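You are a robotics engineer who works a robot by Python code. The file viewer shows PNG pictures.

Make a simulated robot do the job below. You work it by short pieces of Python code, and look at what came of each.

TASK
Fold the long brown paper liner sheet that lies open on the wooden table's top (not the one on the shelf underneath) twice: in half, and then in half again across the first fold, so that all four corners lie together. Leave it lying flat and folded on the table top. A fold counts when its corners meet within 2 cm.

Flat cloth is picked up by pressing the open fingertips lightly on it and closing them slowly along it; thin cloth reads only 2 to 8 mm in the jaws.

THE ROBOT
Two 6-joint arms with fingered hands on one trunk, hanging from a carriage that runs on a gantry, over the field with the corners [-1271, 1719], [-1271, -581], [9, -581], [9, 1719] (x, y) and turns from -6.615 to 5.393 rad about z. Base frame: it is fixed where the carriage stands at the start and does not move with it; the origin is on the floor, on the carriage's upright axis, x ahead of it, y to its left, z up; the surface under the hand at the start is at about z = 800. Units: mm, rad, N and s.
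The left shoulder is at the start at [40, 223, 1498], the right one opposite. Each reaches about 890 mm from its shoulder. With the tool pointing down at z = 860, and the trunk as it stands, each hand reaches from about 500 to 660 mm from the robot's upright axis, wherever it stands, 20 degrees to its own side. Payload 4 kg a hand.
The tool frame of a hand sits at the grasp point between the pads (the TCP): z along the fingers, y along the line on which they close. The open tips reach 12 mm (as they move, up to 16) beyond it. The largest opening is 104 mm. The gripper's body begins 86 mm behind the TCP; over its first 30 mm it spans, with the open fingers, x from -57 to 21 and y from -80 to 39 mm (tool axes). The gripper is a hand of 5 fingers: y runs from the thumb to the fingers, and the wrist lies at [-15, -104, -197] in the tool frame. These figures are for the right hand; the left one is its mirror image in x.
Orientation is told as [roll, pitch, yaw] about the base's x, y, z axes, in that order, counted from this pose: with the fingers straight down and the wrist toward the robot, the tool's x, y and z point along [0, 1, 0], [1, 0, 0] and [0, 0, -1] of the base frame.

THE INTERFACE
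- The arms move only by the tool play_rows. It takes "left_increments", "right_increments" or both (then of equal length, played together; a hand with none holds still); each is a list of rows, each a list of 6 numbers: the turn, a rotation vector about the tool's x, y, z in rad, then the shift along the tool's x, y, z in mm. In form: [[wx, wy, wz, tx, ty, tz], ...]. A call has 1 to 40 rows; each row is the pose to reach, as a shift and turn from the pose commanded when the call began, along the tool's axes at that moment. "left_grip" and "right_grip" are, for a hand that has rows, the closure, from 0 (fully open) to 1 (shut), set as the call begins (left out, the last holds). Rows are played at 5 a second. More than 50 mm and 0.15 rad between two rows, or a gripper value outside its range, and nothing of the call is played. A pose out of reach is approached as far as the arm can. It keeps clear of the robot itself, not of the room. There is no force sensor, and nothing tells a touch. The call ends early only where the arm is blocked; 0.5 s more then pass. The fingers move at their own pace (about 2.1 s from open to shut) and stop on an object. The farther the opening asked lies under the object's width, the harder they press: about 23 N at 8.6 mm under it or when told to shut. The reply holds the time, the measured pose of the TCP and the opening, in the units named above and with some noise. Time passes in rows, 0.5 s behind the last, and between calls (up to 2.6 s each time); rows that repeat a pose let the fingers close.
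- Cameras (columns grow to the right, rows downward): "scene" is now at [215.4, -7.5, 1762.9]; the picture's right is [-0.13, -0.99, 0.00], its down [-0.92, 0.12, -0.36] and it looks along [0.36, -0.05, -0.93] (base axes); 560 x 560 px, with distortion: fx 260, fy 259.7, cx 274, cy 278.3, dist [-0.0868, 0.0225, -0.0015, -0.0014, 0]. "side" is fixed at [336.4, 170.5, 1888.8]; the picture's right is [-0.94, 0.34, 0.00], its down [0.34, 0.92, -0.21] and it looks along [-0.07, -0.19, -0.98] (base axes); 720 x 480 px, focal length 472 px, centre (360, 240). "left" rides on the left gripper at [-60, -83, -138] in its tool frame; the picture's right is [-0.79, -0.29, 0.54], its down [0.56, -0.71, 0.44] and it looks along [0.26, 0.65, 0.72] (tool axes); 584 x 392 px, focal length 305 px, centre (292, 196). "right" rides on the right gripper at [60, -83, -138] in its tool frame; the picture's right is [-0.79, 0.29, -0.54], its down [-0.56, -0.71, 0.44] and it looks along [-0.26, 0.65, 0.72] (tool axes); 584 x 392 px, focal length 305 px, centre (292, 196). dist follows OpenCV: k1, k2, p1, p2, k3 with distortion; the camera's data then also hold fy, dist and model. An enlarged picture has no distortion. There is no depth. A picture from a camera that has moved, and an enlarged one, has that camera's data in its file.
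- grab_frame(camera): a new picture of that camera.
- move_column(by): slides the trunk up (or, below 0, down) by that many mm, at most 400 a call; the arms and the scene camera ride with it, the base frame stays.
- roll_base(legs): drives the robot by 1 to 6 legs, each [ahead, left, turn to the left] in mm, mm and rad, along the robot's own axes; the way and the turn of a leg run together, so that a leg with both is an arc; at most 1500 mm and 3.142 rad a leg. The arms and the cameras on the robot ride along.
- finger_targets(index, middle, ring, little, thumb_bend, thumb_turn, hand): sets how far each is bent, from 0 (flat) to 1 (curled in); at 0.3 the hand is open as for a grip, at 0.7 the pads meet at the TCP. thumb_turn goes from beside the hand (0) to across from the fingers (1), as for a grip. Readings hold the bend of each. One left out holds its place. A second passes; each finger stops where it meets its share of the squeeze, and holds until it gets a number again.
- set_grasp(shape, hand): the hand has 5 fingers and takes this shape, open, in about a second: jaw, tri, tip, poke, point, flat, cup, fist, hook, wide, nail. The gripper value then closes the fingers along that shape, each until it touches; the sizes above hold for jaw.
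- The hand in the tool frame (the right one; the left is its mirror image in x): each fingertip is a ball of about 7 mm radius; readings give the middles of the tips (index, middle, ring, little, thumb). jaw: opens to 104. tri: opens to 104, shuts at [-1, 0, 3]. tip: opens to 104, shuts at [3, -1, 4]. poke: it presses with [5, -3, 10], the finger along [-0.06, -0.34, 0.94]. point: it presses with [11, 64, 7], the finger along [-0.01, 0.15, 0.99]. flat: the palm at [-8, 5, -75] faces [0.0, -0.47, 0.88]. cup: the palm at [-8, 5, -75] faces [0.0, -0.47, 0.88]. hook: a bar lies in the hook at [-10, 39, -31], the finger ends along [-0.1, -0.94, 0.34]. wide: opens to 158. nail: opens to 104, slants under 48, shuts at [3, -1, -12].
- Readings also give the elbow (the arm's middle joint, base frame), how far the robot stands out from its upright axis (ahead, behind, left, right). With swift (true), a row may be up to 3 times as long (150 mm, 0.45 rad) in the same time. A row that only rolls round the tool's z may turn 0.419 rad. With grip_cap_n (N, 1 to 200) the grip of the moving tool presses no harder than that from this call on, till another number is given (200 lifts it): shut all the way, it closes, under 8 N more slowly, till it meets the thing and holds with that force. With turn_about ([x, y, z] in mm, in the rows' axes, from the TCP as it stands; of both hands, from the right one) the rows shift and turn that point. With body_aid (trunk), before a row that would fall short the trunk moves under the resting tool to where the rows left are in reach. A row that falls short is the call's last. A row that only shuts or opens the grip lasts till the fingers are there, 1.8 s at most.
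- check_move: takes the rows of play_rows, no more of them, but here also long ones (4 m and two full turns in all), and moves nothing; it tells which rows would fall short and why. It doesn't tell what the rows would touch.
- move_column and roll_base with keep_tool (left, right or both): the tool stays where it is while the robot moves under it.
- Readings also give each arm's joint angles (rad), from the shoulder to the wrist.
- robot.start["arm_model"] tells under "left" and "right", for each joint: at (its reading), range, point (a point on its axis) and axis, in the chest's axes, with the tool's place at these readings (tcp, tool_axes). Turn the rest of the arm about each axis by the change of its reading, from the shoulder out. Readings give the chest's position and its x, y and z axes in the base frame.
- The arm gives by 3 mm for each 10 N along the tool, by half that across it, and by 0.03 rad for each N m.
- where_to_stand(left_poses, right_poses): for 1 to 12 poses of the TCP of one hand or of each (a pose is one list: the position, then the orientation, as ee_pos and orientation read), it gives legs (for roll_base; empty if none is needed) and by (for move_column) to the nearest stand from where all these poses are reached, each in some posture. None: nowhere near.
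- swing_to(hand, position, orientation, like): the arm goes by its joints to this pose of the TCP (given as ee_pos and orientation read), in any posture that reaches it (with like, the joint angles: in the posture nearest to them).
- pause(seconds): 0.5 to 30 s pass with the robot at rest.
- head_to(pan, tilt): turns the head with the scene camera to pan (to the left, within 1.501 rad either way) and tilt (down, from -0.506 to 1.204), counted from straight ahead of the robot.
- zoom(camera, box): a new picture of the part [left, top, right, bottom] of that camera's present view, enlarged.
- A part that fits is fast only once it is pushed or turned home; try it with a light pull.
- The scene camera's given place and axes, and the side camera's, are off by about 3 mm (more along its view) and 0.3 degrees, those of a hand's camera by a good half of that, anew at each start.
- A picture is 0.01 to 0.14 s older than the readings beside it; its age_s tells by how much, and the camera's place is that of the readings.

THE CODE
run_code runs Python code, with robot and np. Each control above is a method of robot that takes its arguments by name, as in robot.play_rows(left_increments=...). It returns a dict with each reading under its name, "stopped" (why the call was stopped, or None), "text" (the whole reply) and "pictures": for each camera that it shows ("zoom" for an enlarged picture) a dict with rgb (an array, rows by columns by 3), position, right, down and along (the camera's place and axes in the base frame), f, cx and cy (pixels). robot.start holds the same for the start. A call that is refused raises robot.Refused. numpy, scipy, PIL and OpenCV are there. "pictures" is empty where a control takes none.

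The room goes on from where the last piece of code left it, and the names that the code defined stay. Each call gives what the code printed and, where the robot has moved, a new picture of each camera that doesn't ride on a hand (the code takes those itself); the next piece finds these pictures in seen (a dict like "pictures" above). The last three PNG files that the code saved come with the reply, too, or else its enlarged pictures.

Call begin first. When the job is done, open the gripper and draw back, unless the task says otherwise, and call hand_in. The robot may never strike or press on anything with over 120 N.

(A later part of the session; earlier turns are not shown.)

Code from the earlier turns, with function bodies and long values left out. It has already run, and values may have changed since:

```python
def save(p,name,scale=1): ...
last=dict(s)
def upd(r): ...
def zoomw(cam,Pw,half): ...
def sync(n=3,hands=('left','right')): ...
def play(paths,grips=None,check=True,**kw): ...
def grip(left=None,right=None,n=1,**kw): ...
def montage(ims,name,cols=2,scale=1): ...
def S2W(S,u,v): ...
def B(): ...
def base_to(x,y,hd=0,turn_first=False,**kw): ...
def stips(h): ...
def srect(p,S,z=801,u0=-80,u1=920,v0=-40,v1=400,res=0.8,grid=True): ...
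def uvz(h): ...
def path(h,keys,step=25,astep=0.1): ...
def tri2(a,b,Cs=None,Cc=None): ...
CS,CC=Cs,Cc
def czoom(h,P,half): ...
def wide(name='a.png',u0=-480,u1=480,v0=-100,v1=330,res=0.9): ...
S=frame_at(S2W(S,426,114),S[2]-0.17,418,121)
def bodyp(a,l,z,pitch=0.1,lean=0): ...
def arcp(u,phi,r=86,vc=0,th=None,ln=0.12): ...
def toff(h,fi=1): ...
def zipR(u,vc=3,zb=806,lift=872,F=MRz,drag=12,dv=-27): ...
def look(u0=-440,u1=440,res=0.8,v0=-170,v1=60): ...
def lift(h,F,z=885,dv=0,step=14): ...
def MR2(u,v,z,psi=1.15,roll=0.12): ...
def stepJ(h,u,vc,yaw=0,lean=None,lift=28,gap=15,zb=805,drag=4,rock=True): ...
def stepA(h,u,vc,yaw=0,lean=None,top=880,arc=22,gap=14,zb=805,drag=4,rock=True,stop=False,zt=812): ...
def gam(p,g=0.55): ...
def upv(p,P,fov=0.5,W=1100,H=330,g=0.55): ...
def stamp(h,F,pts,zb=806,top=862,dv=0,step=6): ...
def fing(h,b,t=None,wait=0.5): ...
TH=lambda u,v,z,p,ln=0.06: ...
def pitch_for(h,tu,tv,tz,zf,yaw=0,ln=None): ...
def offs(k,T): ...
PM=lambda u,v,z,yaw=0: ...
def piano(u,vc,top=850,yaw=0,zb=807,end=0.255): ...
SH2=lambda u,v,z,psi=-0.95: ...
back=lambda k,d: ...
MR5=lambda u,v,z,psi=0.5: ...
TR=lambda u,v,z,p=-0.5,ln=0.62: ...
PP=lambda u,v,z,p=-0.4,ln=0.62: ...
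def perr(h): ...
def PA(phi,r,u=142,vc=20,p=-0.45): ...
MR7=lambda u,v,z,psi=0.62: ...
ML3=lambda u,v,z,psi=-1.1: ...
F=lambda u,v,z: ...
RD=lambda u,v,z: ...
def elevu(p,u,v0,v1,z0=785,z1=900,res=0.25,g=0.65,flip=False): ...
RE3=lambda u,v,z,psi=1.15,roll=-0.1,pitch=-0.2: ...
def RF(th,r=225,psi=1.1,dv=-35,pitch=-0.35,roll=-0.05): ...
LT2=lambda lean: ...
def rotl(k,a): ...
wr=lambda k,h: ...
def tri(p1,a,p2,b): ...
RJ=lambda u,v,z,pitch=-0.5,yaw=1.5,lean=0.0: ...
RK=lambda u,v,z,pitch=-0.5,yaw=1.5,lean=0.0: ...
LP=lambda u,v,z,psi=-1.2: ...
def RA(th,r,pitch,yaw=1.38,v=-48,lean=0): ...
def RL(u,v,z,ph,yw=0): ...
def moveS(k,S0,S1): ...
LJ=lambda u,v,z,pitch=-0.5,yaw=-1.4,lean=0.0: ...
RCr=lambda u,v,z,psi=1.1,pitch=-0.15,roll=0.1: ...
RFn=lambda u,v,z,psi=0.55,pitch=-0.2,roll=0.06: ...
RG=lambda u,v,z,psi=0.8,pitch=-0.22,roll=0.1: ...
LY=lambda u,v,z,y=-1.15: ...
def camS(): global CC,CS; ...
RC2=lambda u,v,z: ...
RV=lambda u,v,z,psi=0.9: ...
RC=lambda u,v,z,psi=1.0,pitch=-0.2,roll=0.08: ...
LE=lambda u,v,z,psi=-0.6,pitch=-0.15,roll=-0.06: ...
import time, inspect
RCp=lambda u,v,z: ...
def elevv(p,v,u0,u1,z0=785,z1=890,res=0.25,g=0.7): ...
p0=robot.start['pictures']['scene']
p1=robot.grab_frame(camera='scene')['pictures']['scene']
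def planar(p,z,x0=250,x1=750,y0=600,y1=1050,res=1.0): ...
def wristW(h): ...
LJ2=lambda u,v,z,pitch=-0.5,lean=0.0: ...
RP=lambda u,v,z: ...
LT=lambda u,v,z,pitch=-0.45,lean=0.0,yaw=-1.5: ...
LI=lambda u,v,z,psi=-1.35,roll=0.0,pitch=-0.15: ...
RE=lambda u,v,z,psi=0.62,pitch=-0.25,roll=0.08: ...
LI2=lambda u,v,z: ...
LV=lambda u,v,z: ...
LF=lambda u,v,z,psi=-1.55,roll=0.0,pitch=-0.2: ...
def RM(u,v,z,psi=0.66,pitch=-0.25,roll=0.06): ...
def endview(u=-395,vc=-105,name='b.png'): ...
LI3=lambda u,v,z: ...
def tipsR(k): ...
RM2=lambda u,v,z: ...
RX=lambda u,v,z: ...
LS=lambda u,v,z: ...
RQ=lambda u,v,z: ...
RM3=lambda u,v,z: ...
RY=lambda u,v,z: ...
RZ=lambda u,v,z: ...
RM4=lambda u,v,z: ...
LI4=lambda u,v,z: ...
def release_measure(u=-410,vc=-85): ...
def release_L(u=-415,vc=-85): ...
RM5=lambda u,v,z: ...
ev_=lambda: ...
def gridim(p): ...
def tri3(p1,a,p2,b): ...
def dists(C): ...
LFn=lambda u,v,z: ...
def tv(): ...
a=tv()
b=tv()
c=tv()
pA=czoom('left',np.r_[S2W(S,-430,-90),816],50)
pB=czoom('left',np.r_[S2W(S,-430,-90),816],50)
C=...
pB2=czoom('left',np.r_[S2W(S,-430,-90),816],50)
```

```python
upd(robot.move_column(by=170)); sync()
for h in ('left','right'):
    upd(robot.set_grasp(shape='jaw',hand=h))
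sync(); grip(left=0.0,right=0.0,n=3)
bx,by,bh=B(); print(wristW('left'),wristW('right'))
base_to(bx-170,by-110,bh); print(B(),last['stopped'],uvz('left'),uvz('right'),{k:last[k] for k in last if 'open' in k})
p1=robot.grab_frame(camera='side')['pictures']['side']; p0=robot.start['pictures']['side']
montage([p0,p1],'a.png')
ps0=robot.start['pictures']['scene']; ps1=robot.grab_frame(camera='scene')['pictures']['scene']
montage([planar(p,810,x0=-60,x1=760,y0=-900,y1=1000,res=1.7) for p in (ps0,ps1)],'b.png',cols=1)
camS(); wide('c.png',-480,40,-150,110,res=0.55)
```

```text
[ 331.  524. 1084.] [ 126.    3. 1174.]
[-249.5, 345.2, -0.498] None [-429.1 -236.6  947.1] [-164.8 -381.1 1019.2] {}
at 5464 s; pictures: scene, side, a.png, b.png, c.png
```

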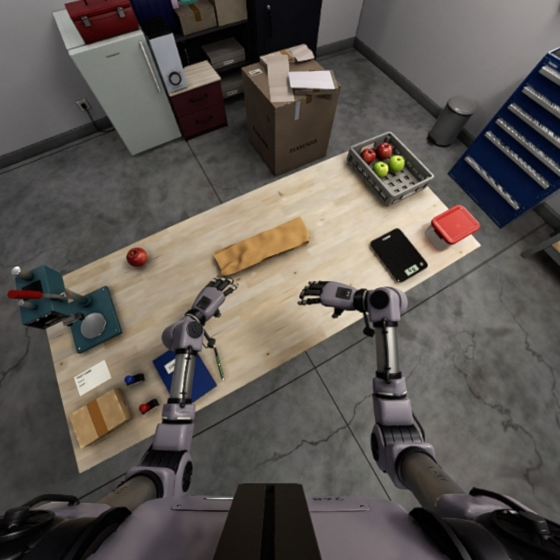

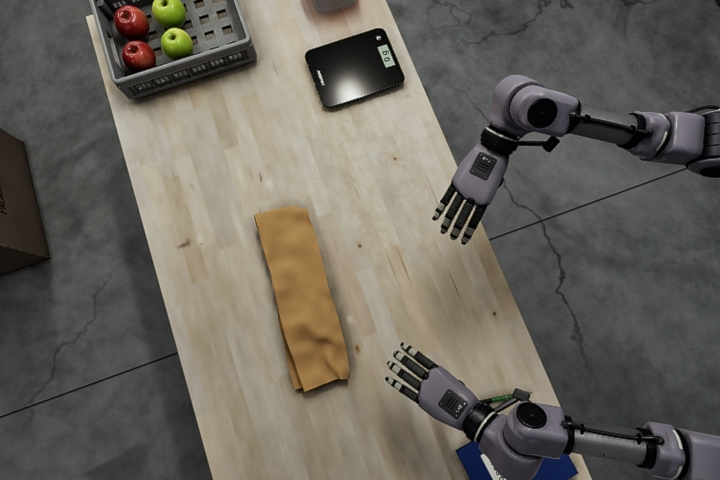

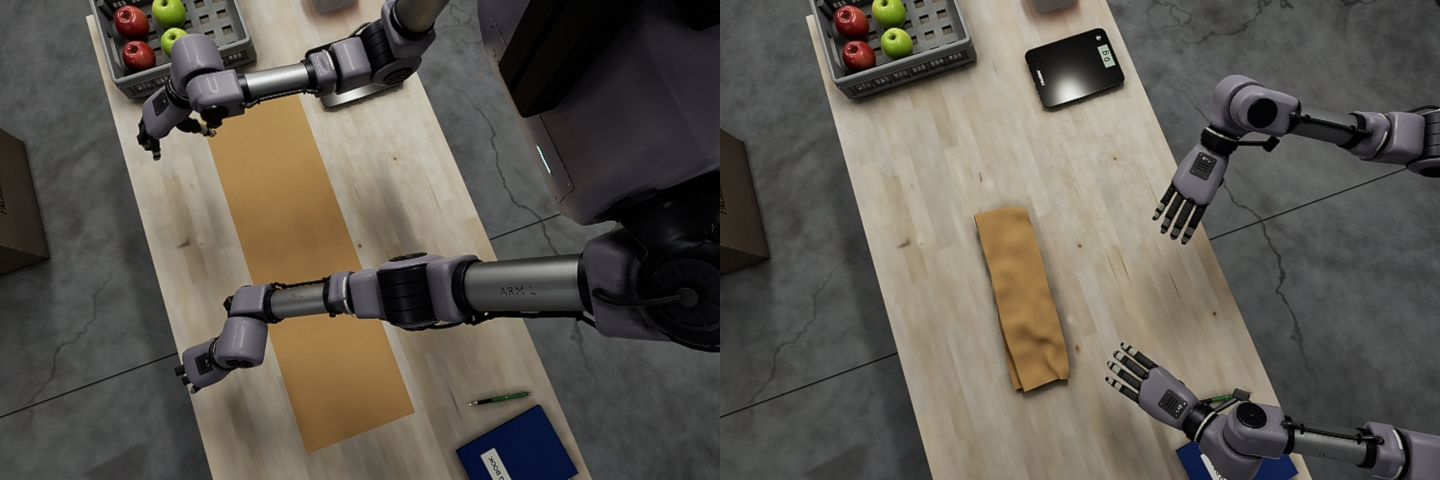

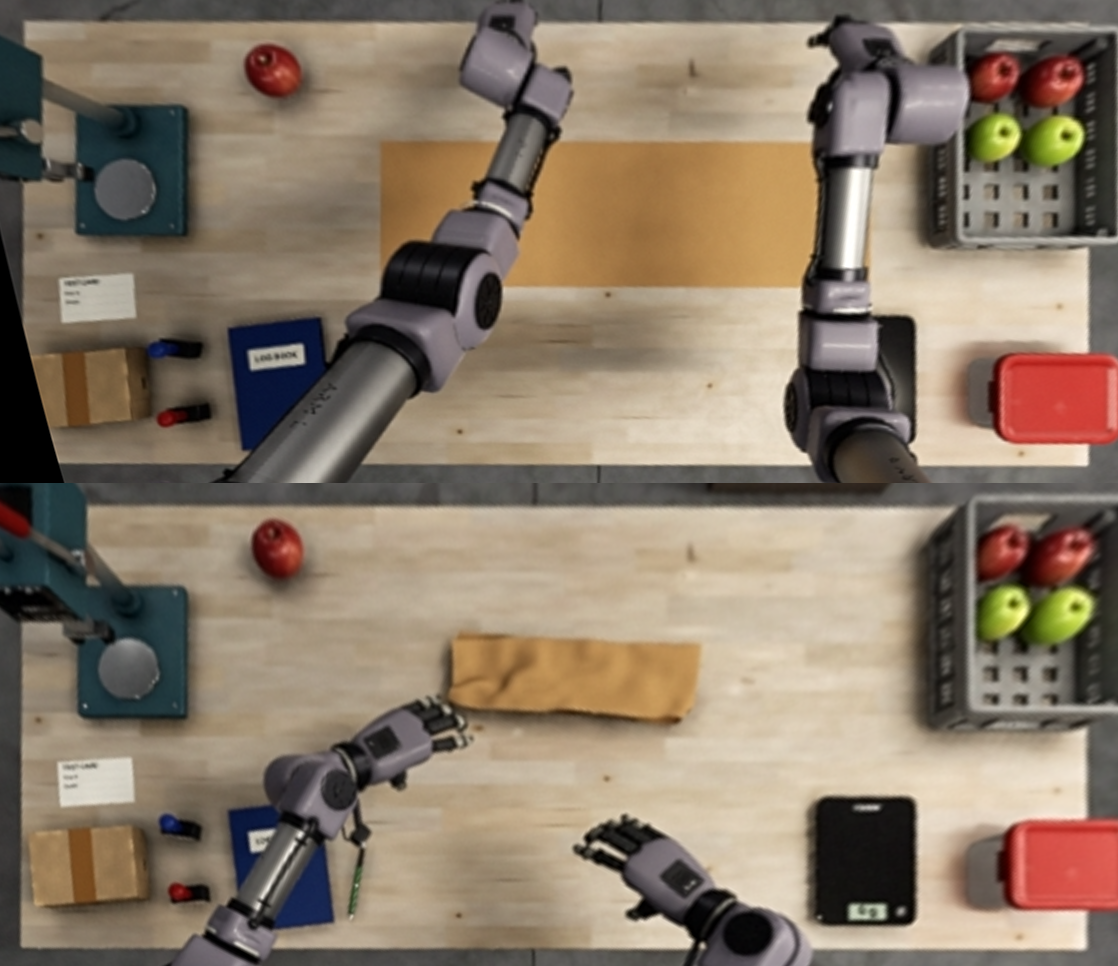

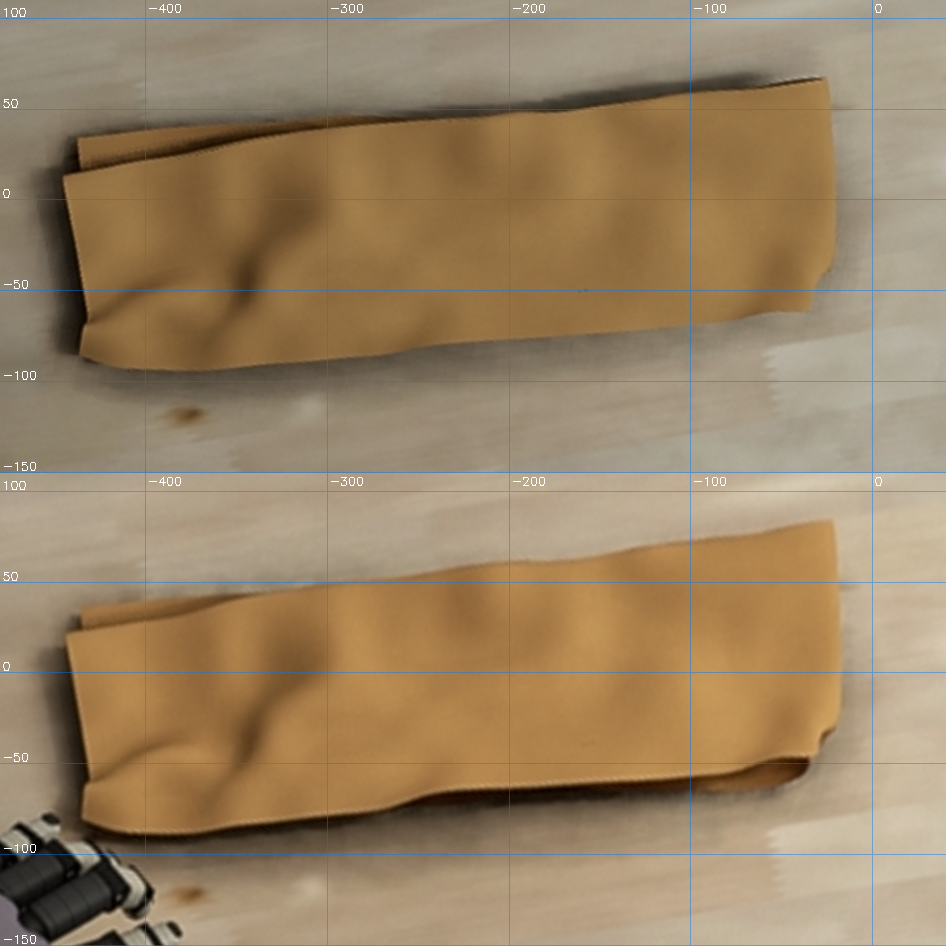

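```python
for h in ('left','right'):
    upd(robot.set_grasp(shape='flat',hand=h))
sync(); grip(left=0.4,right=0.4,n=6,grip_cap_n=200)
upd(robot.finger_targets(hand='right',middle=0.21)); upd(robot.pause(seconds=0.5)); oM=toff('right',1)
bx,by,bh=B(); w=wristW('left'); print(w[:2]+[-82-bx,449-by])
base_to(-82,449,bh); print(B(),last['stopped'])
dz=last['chest position'][2]-1368; zmin=min(t[2] for h in ('left','right') for t in stips(h)); print(dz,zmin)
assert zmin-dz>825
upd(robot.move_column(by=-dz)); sync()
play({'left':path('left',[LI(-490,-20,875,psi=-1.2,pitch=-0.25),LFn(-430,52,870),LFn(-424,52,825)],step=25)})
play({'left':path('left',[LFn(-424,49,808.5),LFn(-424,44,808.5)],step=4)})
play({'right':path('right',[RM5(-411,-128,835),RM5(-411,-110,820)],step=15)})
print(stips('left')[0],stips('right')[1])
play({'right':path('right',[RM5(-411,-103,819.5),RM5(-413,-82,820)],step=2.5)})
a=tv()
play({'right':path('right',[RM5(-411,-103,820),RM5(-410,-118,820)],step=2)})
play({'right':path('right',[RM5(-345,-175,870)],step=20)})
b=tv()
play({'left':path('left',[LFn(-424,53,810),LFn(-430,57,870)],step=10)})
play({'left':path('left',[LV(-468,-20,875),LV(-465,-24,850)],step=20)})
upd(robot.pause(seconds=2))
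c=tv(); montage([a,b,c],'a.png',cols=3)
pA=czoom('left',np.r_[S2W(S,-430,-80),816],50); save(gridim(pA),'b.png')
play({'left':path('left',[LI(-495,-40,838,psi=-0.85,roll=0.0,pitch=-0.42)],step=20)})
upd(robot.pause(seconds=0.6))
pB=czoom('left',np.r_[S2W(S,-430,-80),816],50); save(gridim(pB),'c.png')
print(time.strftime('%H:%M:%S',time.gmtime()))
```

```text
[327.5 517.8]
[-83.2, 449.3, -0.497] None
165.0 1005.0
Traceback (most recent call last):
  File "code790", line 11, in <module>
    play({'left':path('left',[LFn(-424,49,808.5),LFn(-424,44,808.5)],step=4)})
    ~~~~^^^^^^^^^^^^^^^^^^^^^^^^^^^^^^^^^^^^^^^^^^^^^^^^^^^^^^^^^^^^^^^^^^^^^^
  File "code9", line 12, in play
    if bad: raise RuntimeError('would fall short: %s'%bad)
            ^^^^^^^^^^^^^^^^^^^^^^^^^^^^^^^^^^^^^^^^^^^^^^
RuntimeError: would fall short: [('left hand would fall short', 'row 5 (row 5: the arm is stretched; short by 5.0 mm and 0.0 rad; another posture of the arm reaches the last pose; with body_aid the robot looks for a place from which the rows are in reach)')]
at 5488 s; pictures: scene, side
```

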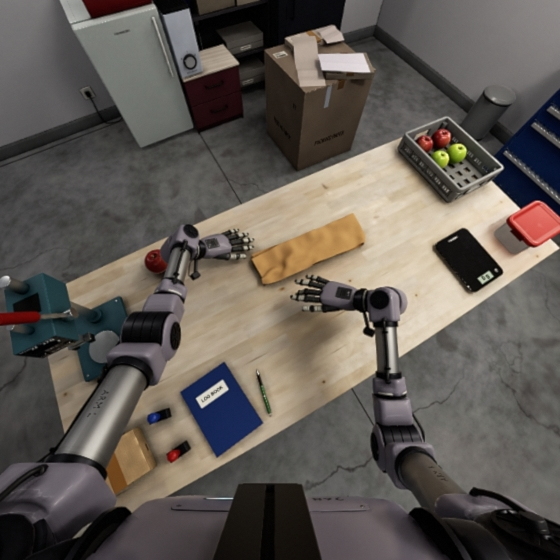

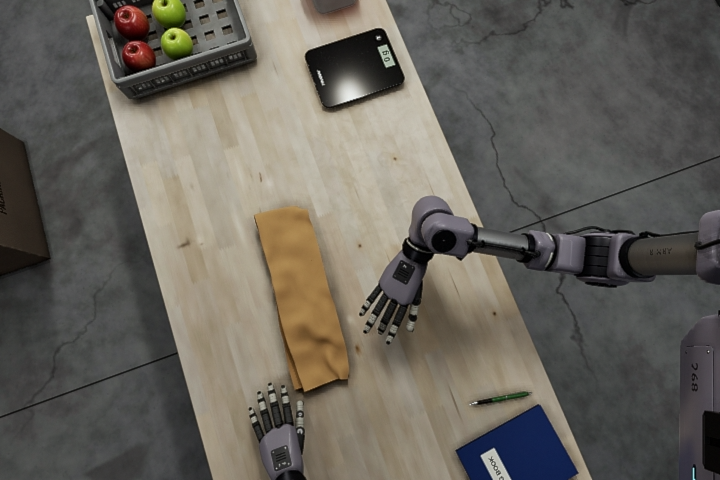

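```python
play({'left':path('left',[LFn(-424,52,842)],step=10)})
upd(robot.move_column(by=-20)); sync()
play({'left':path('left',[LFn(-424,49,809),LFn(-424,43,808.5)],step=4)})
play({'right':path('right',[RM5(-411,-128,835),RM5(-411,-110,820)],step=15)})
print(stips('left')[0],stips('right')[1])
play({'right':path('right',[RM5(-411,-103,819.5),RM5(-413,-82,820)],step=2.5)})
a=tv()
play({'right':path('right',[RM5(-411,-103,820),RM5(-410,-118,820)],step=2)})
play({'right':path('right',[RM5(-345,-175,860)],step=20)})
b=tv()
play({'left':path('left',[LFn(-424,51,811),LFn(-430,55,865)],step=10)})
play({'left':path('left',[LV(-468,-20,870),LV(-465,-24,850)],step=20)})
upd(robot.pause(seconds=2))
c=tv(); montage([a,b,c],'a.png',cols=3)
pA=czoom('left',np.r_[S2W(S,-430,-80),816],50); save(gridim(pA),'b.png')
try:
    play({'left':path('left',[LI(-495,-35,836,psi=-0.85,roll=0.0,pitch=-0.42)],step=20)})
    upd(robot.pause(seconds=0.6))
    pB=czoom('left',np.r_[S2W(S,-430,-80),816],50); save(gridim(pB),'c.png')
except RuntimeError as e: print(e)
```

```text
[-425.0, 44.0, 809.0] [-412.0, -110.0, 820.0]
at 5513 s; pictures: scene, side, a.png, b.png, c.png
```

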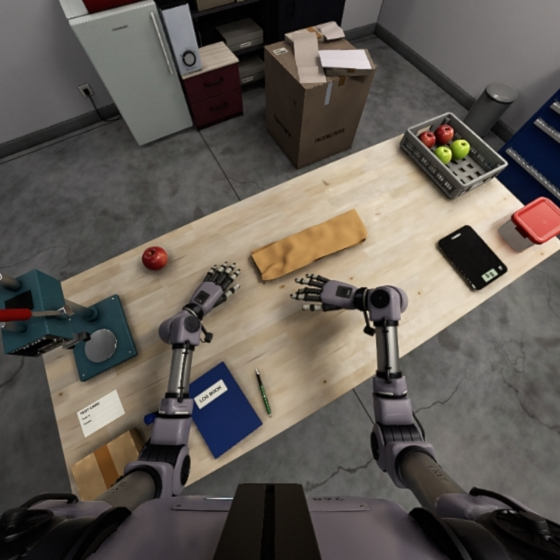

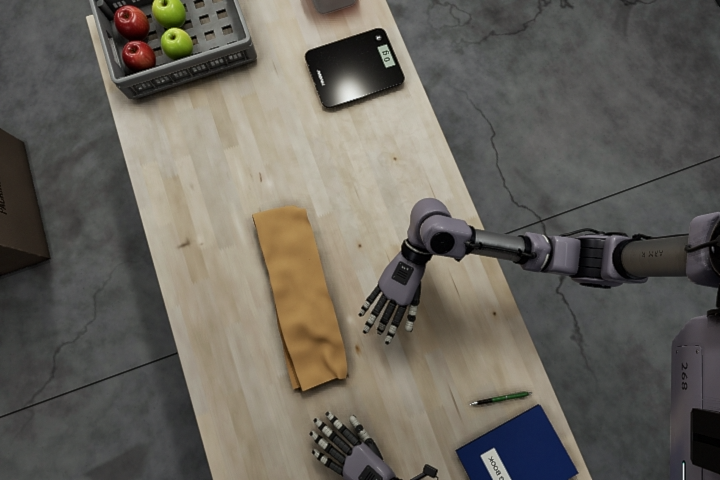

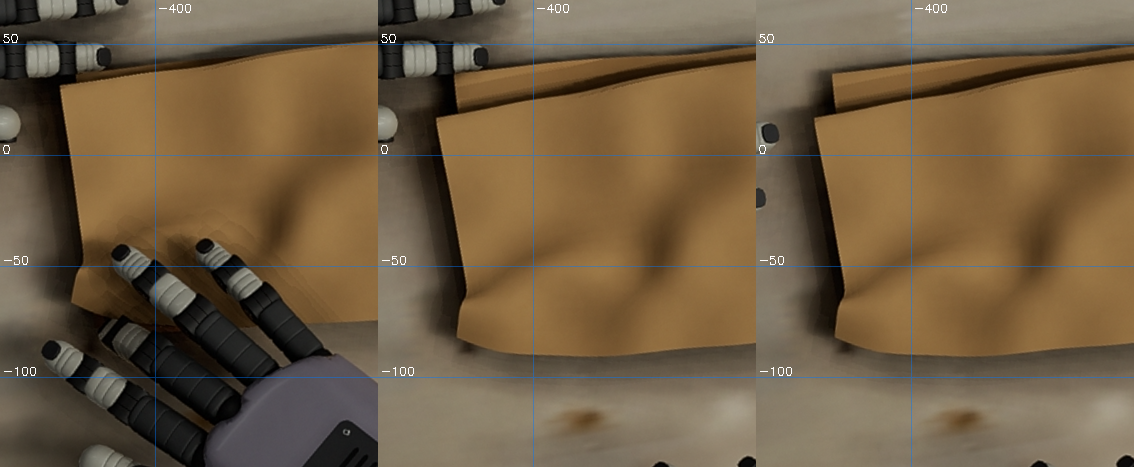

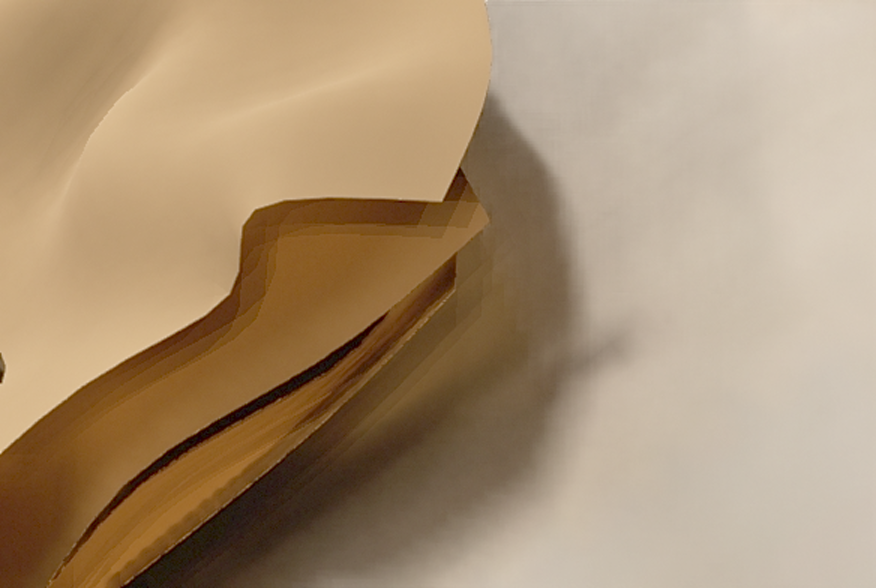

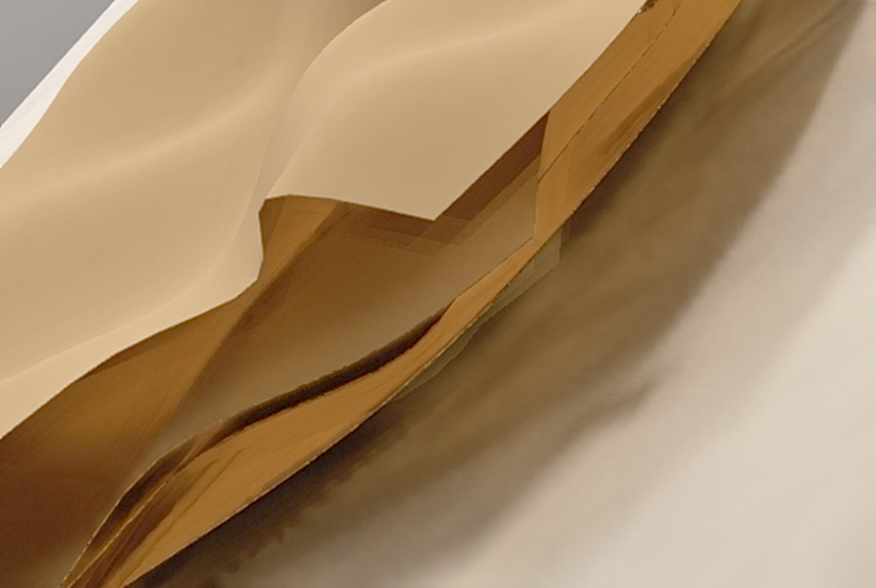

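```python
dists({'B':tri3(pA,(443,201),pB,(435,219)),'Bp':tri3(pA,(489,220),pB,(532,238)),'A':tri3(pA,(455,288),pB,(492,300))})
upd(robot.move_column(by=200)); sync()
for h in ('left','right'):
    upd(robot.set_grasp(shape='jaw',hand=h))
sync(); grip(left=0.0,right=0.0,n=3)
bx,by,bh=B(); base_to(bx-190,by-110,bh); print(B(),last['stopped'],uvz('left'),uvz('right'))
camS(); wide('c.png',-480,40,-150,110,res=0.55)
```

```text
B [-431.2  -84.5  822.3    1.7]
Bp [-423.   -85.7  815.3    1.9]
A [-424.1  -80.4  812.5    1.3]
{'B-Bp': 10.9, 'B-A': 12.8, 'Bp-A': 6.1}
[-276.2, 341.6, -0.501] None [-424.  -246.7  973. ] [-157.9 -402.6 1040.7]
at 5529 s; pictures: scene, side, c.png
```

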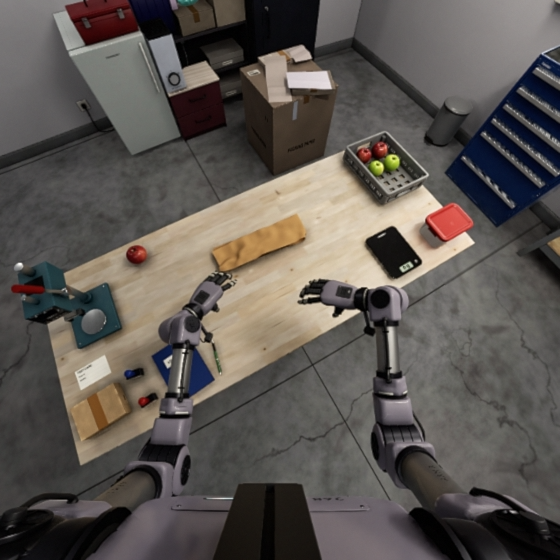

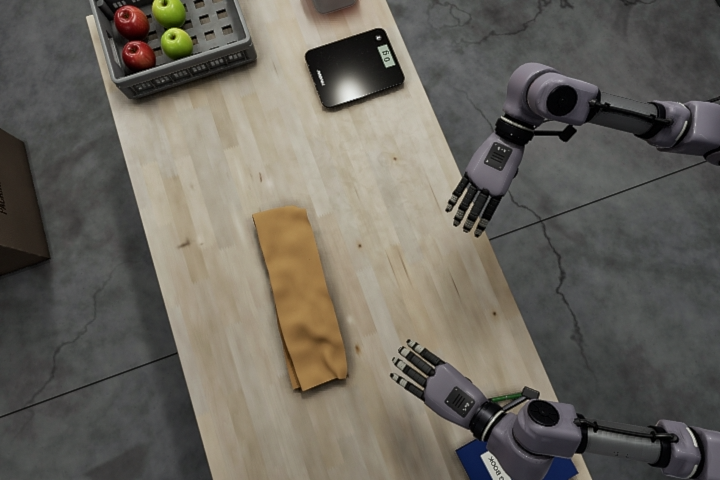

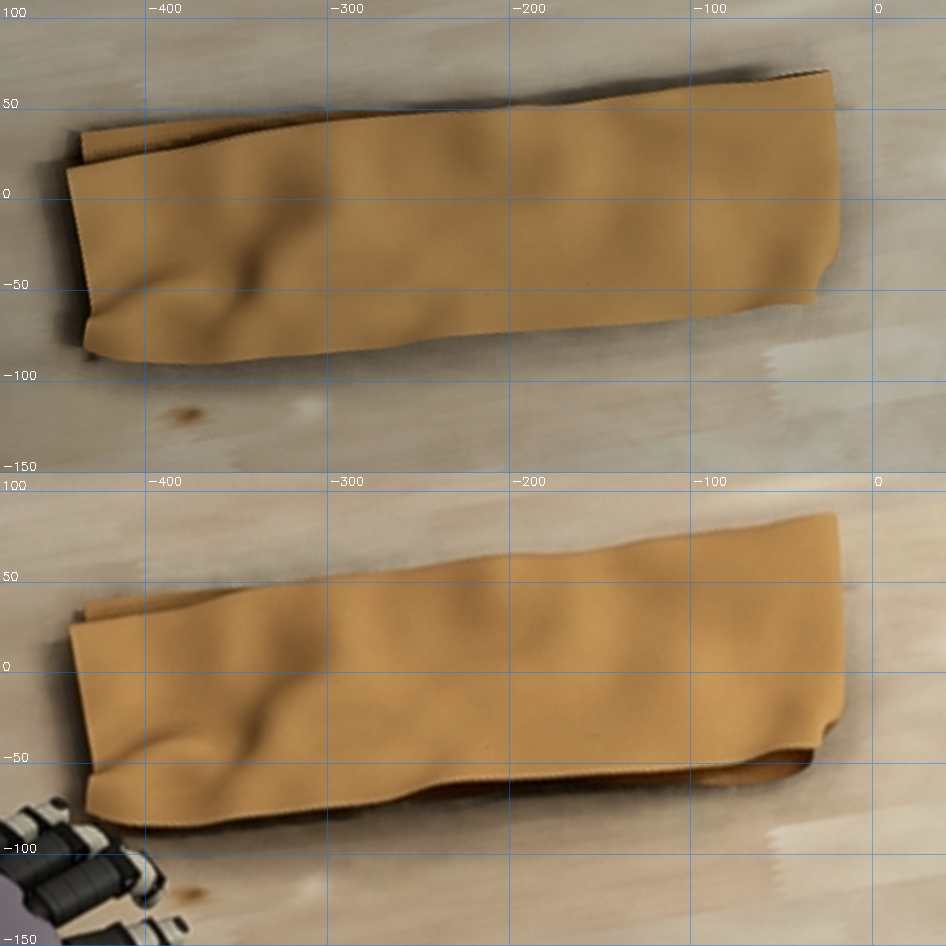

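Request:
hand_in()

```text
Handed in.
```

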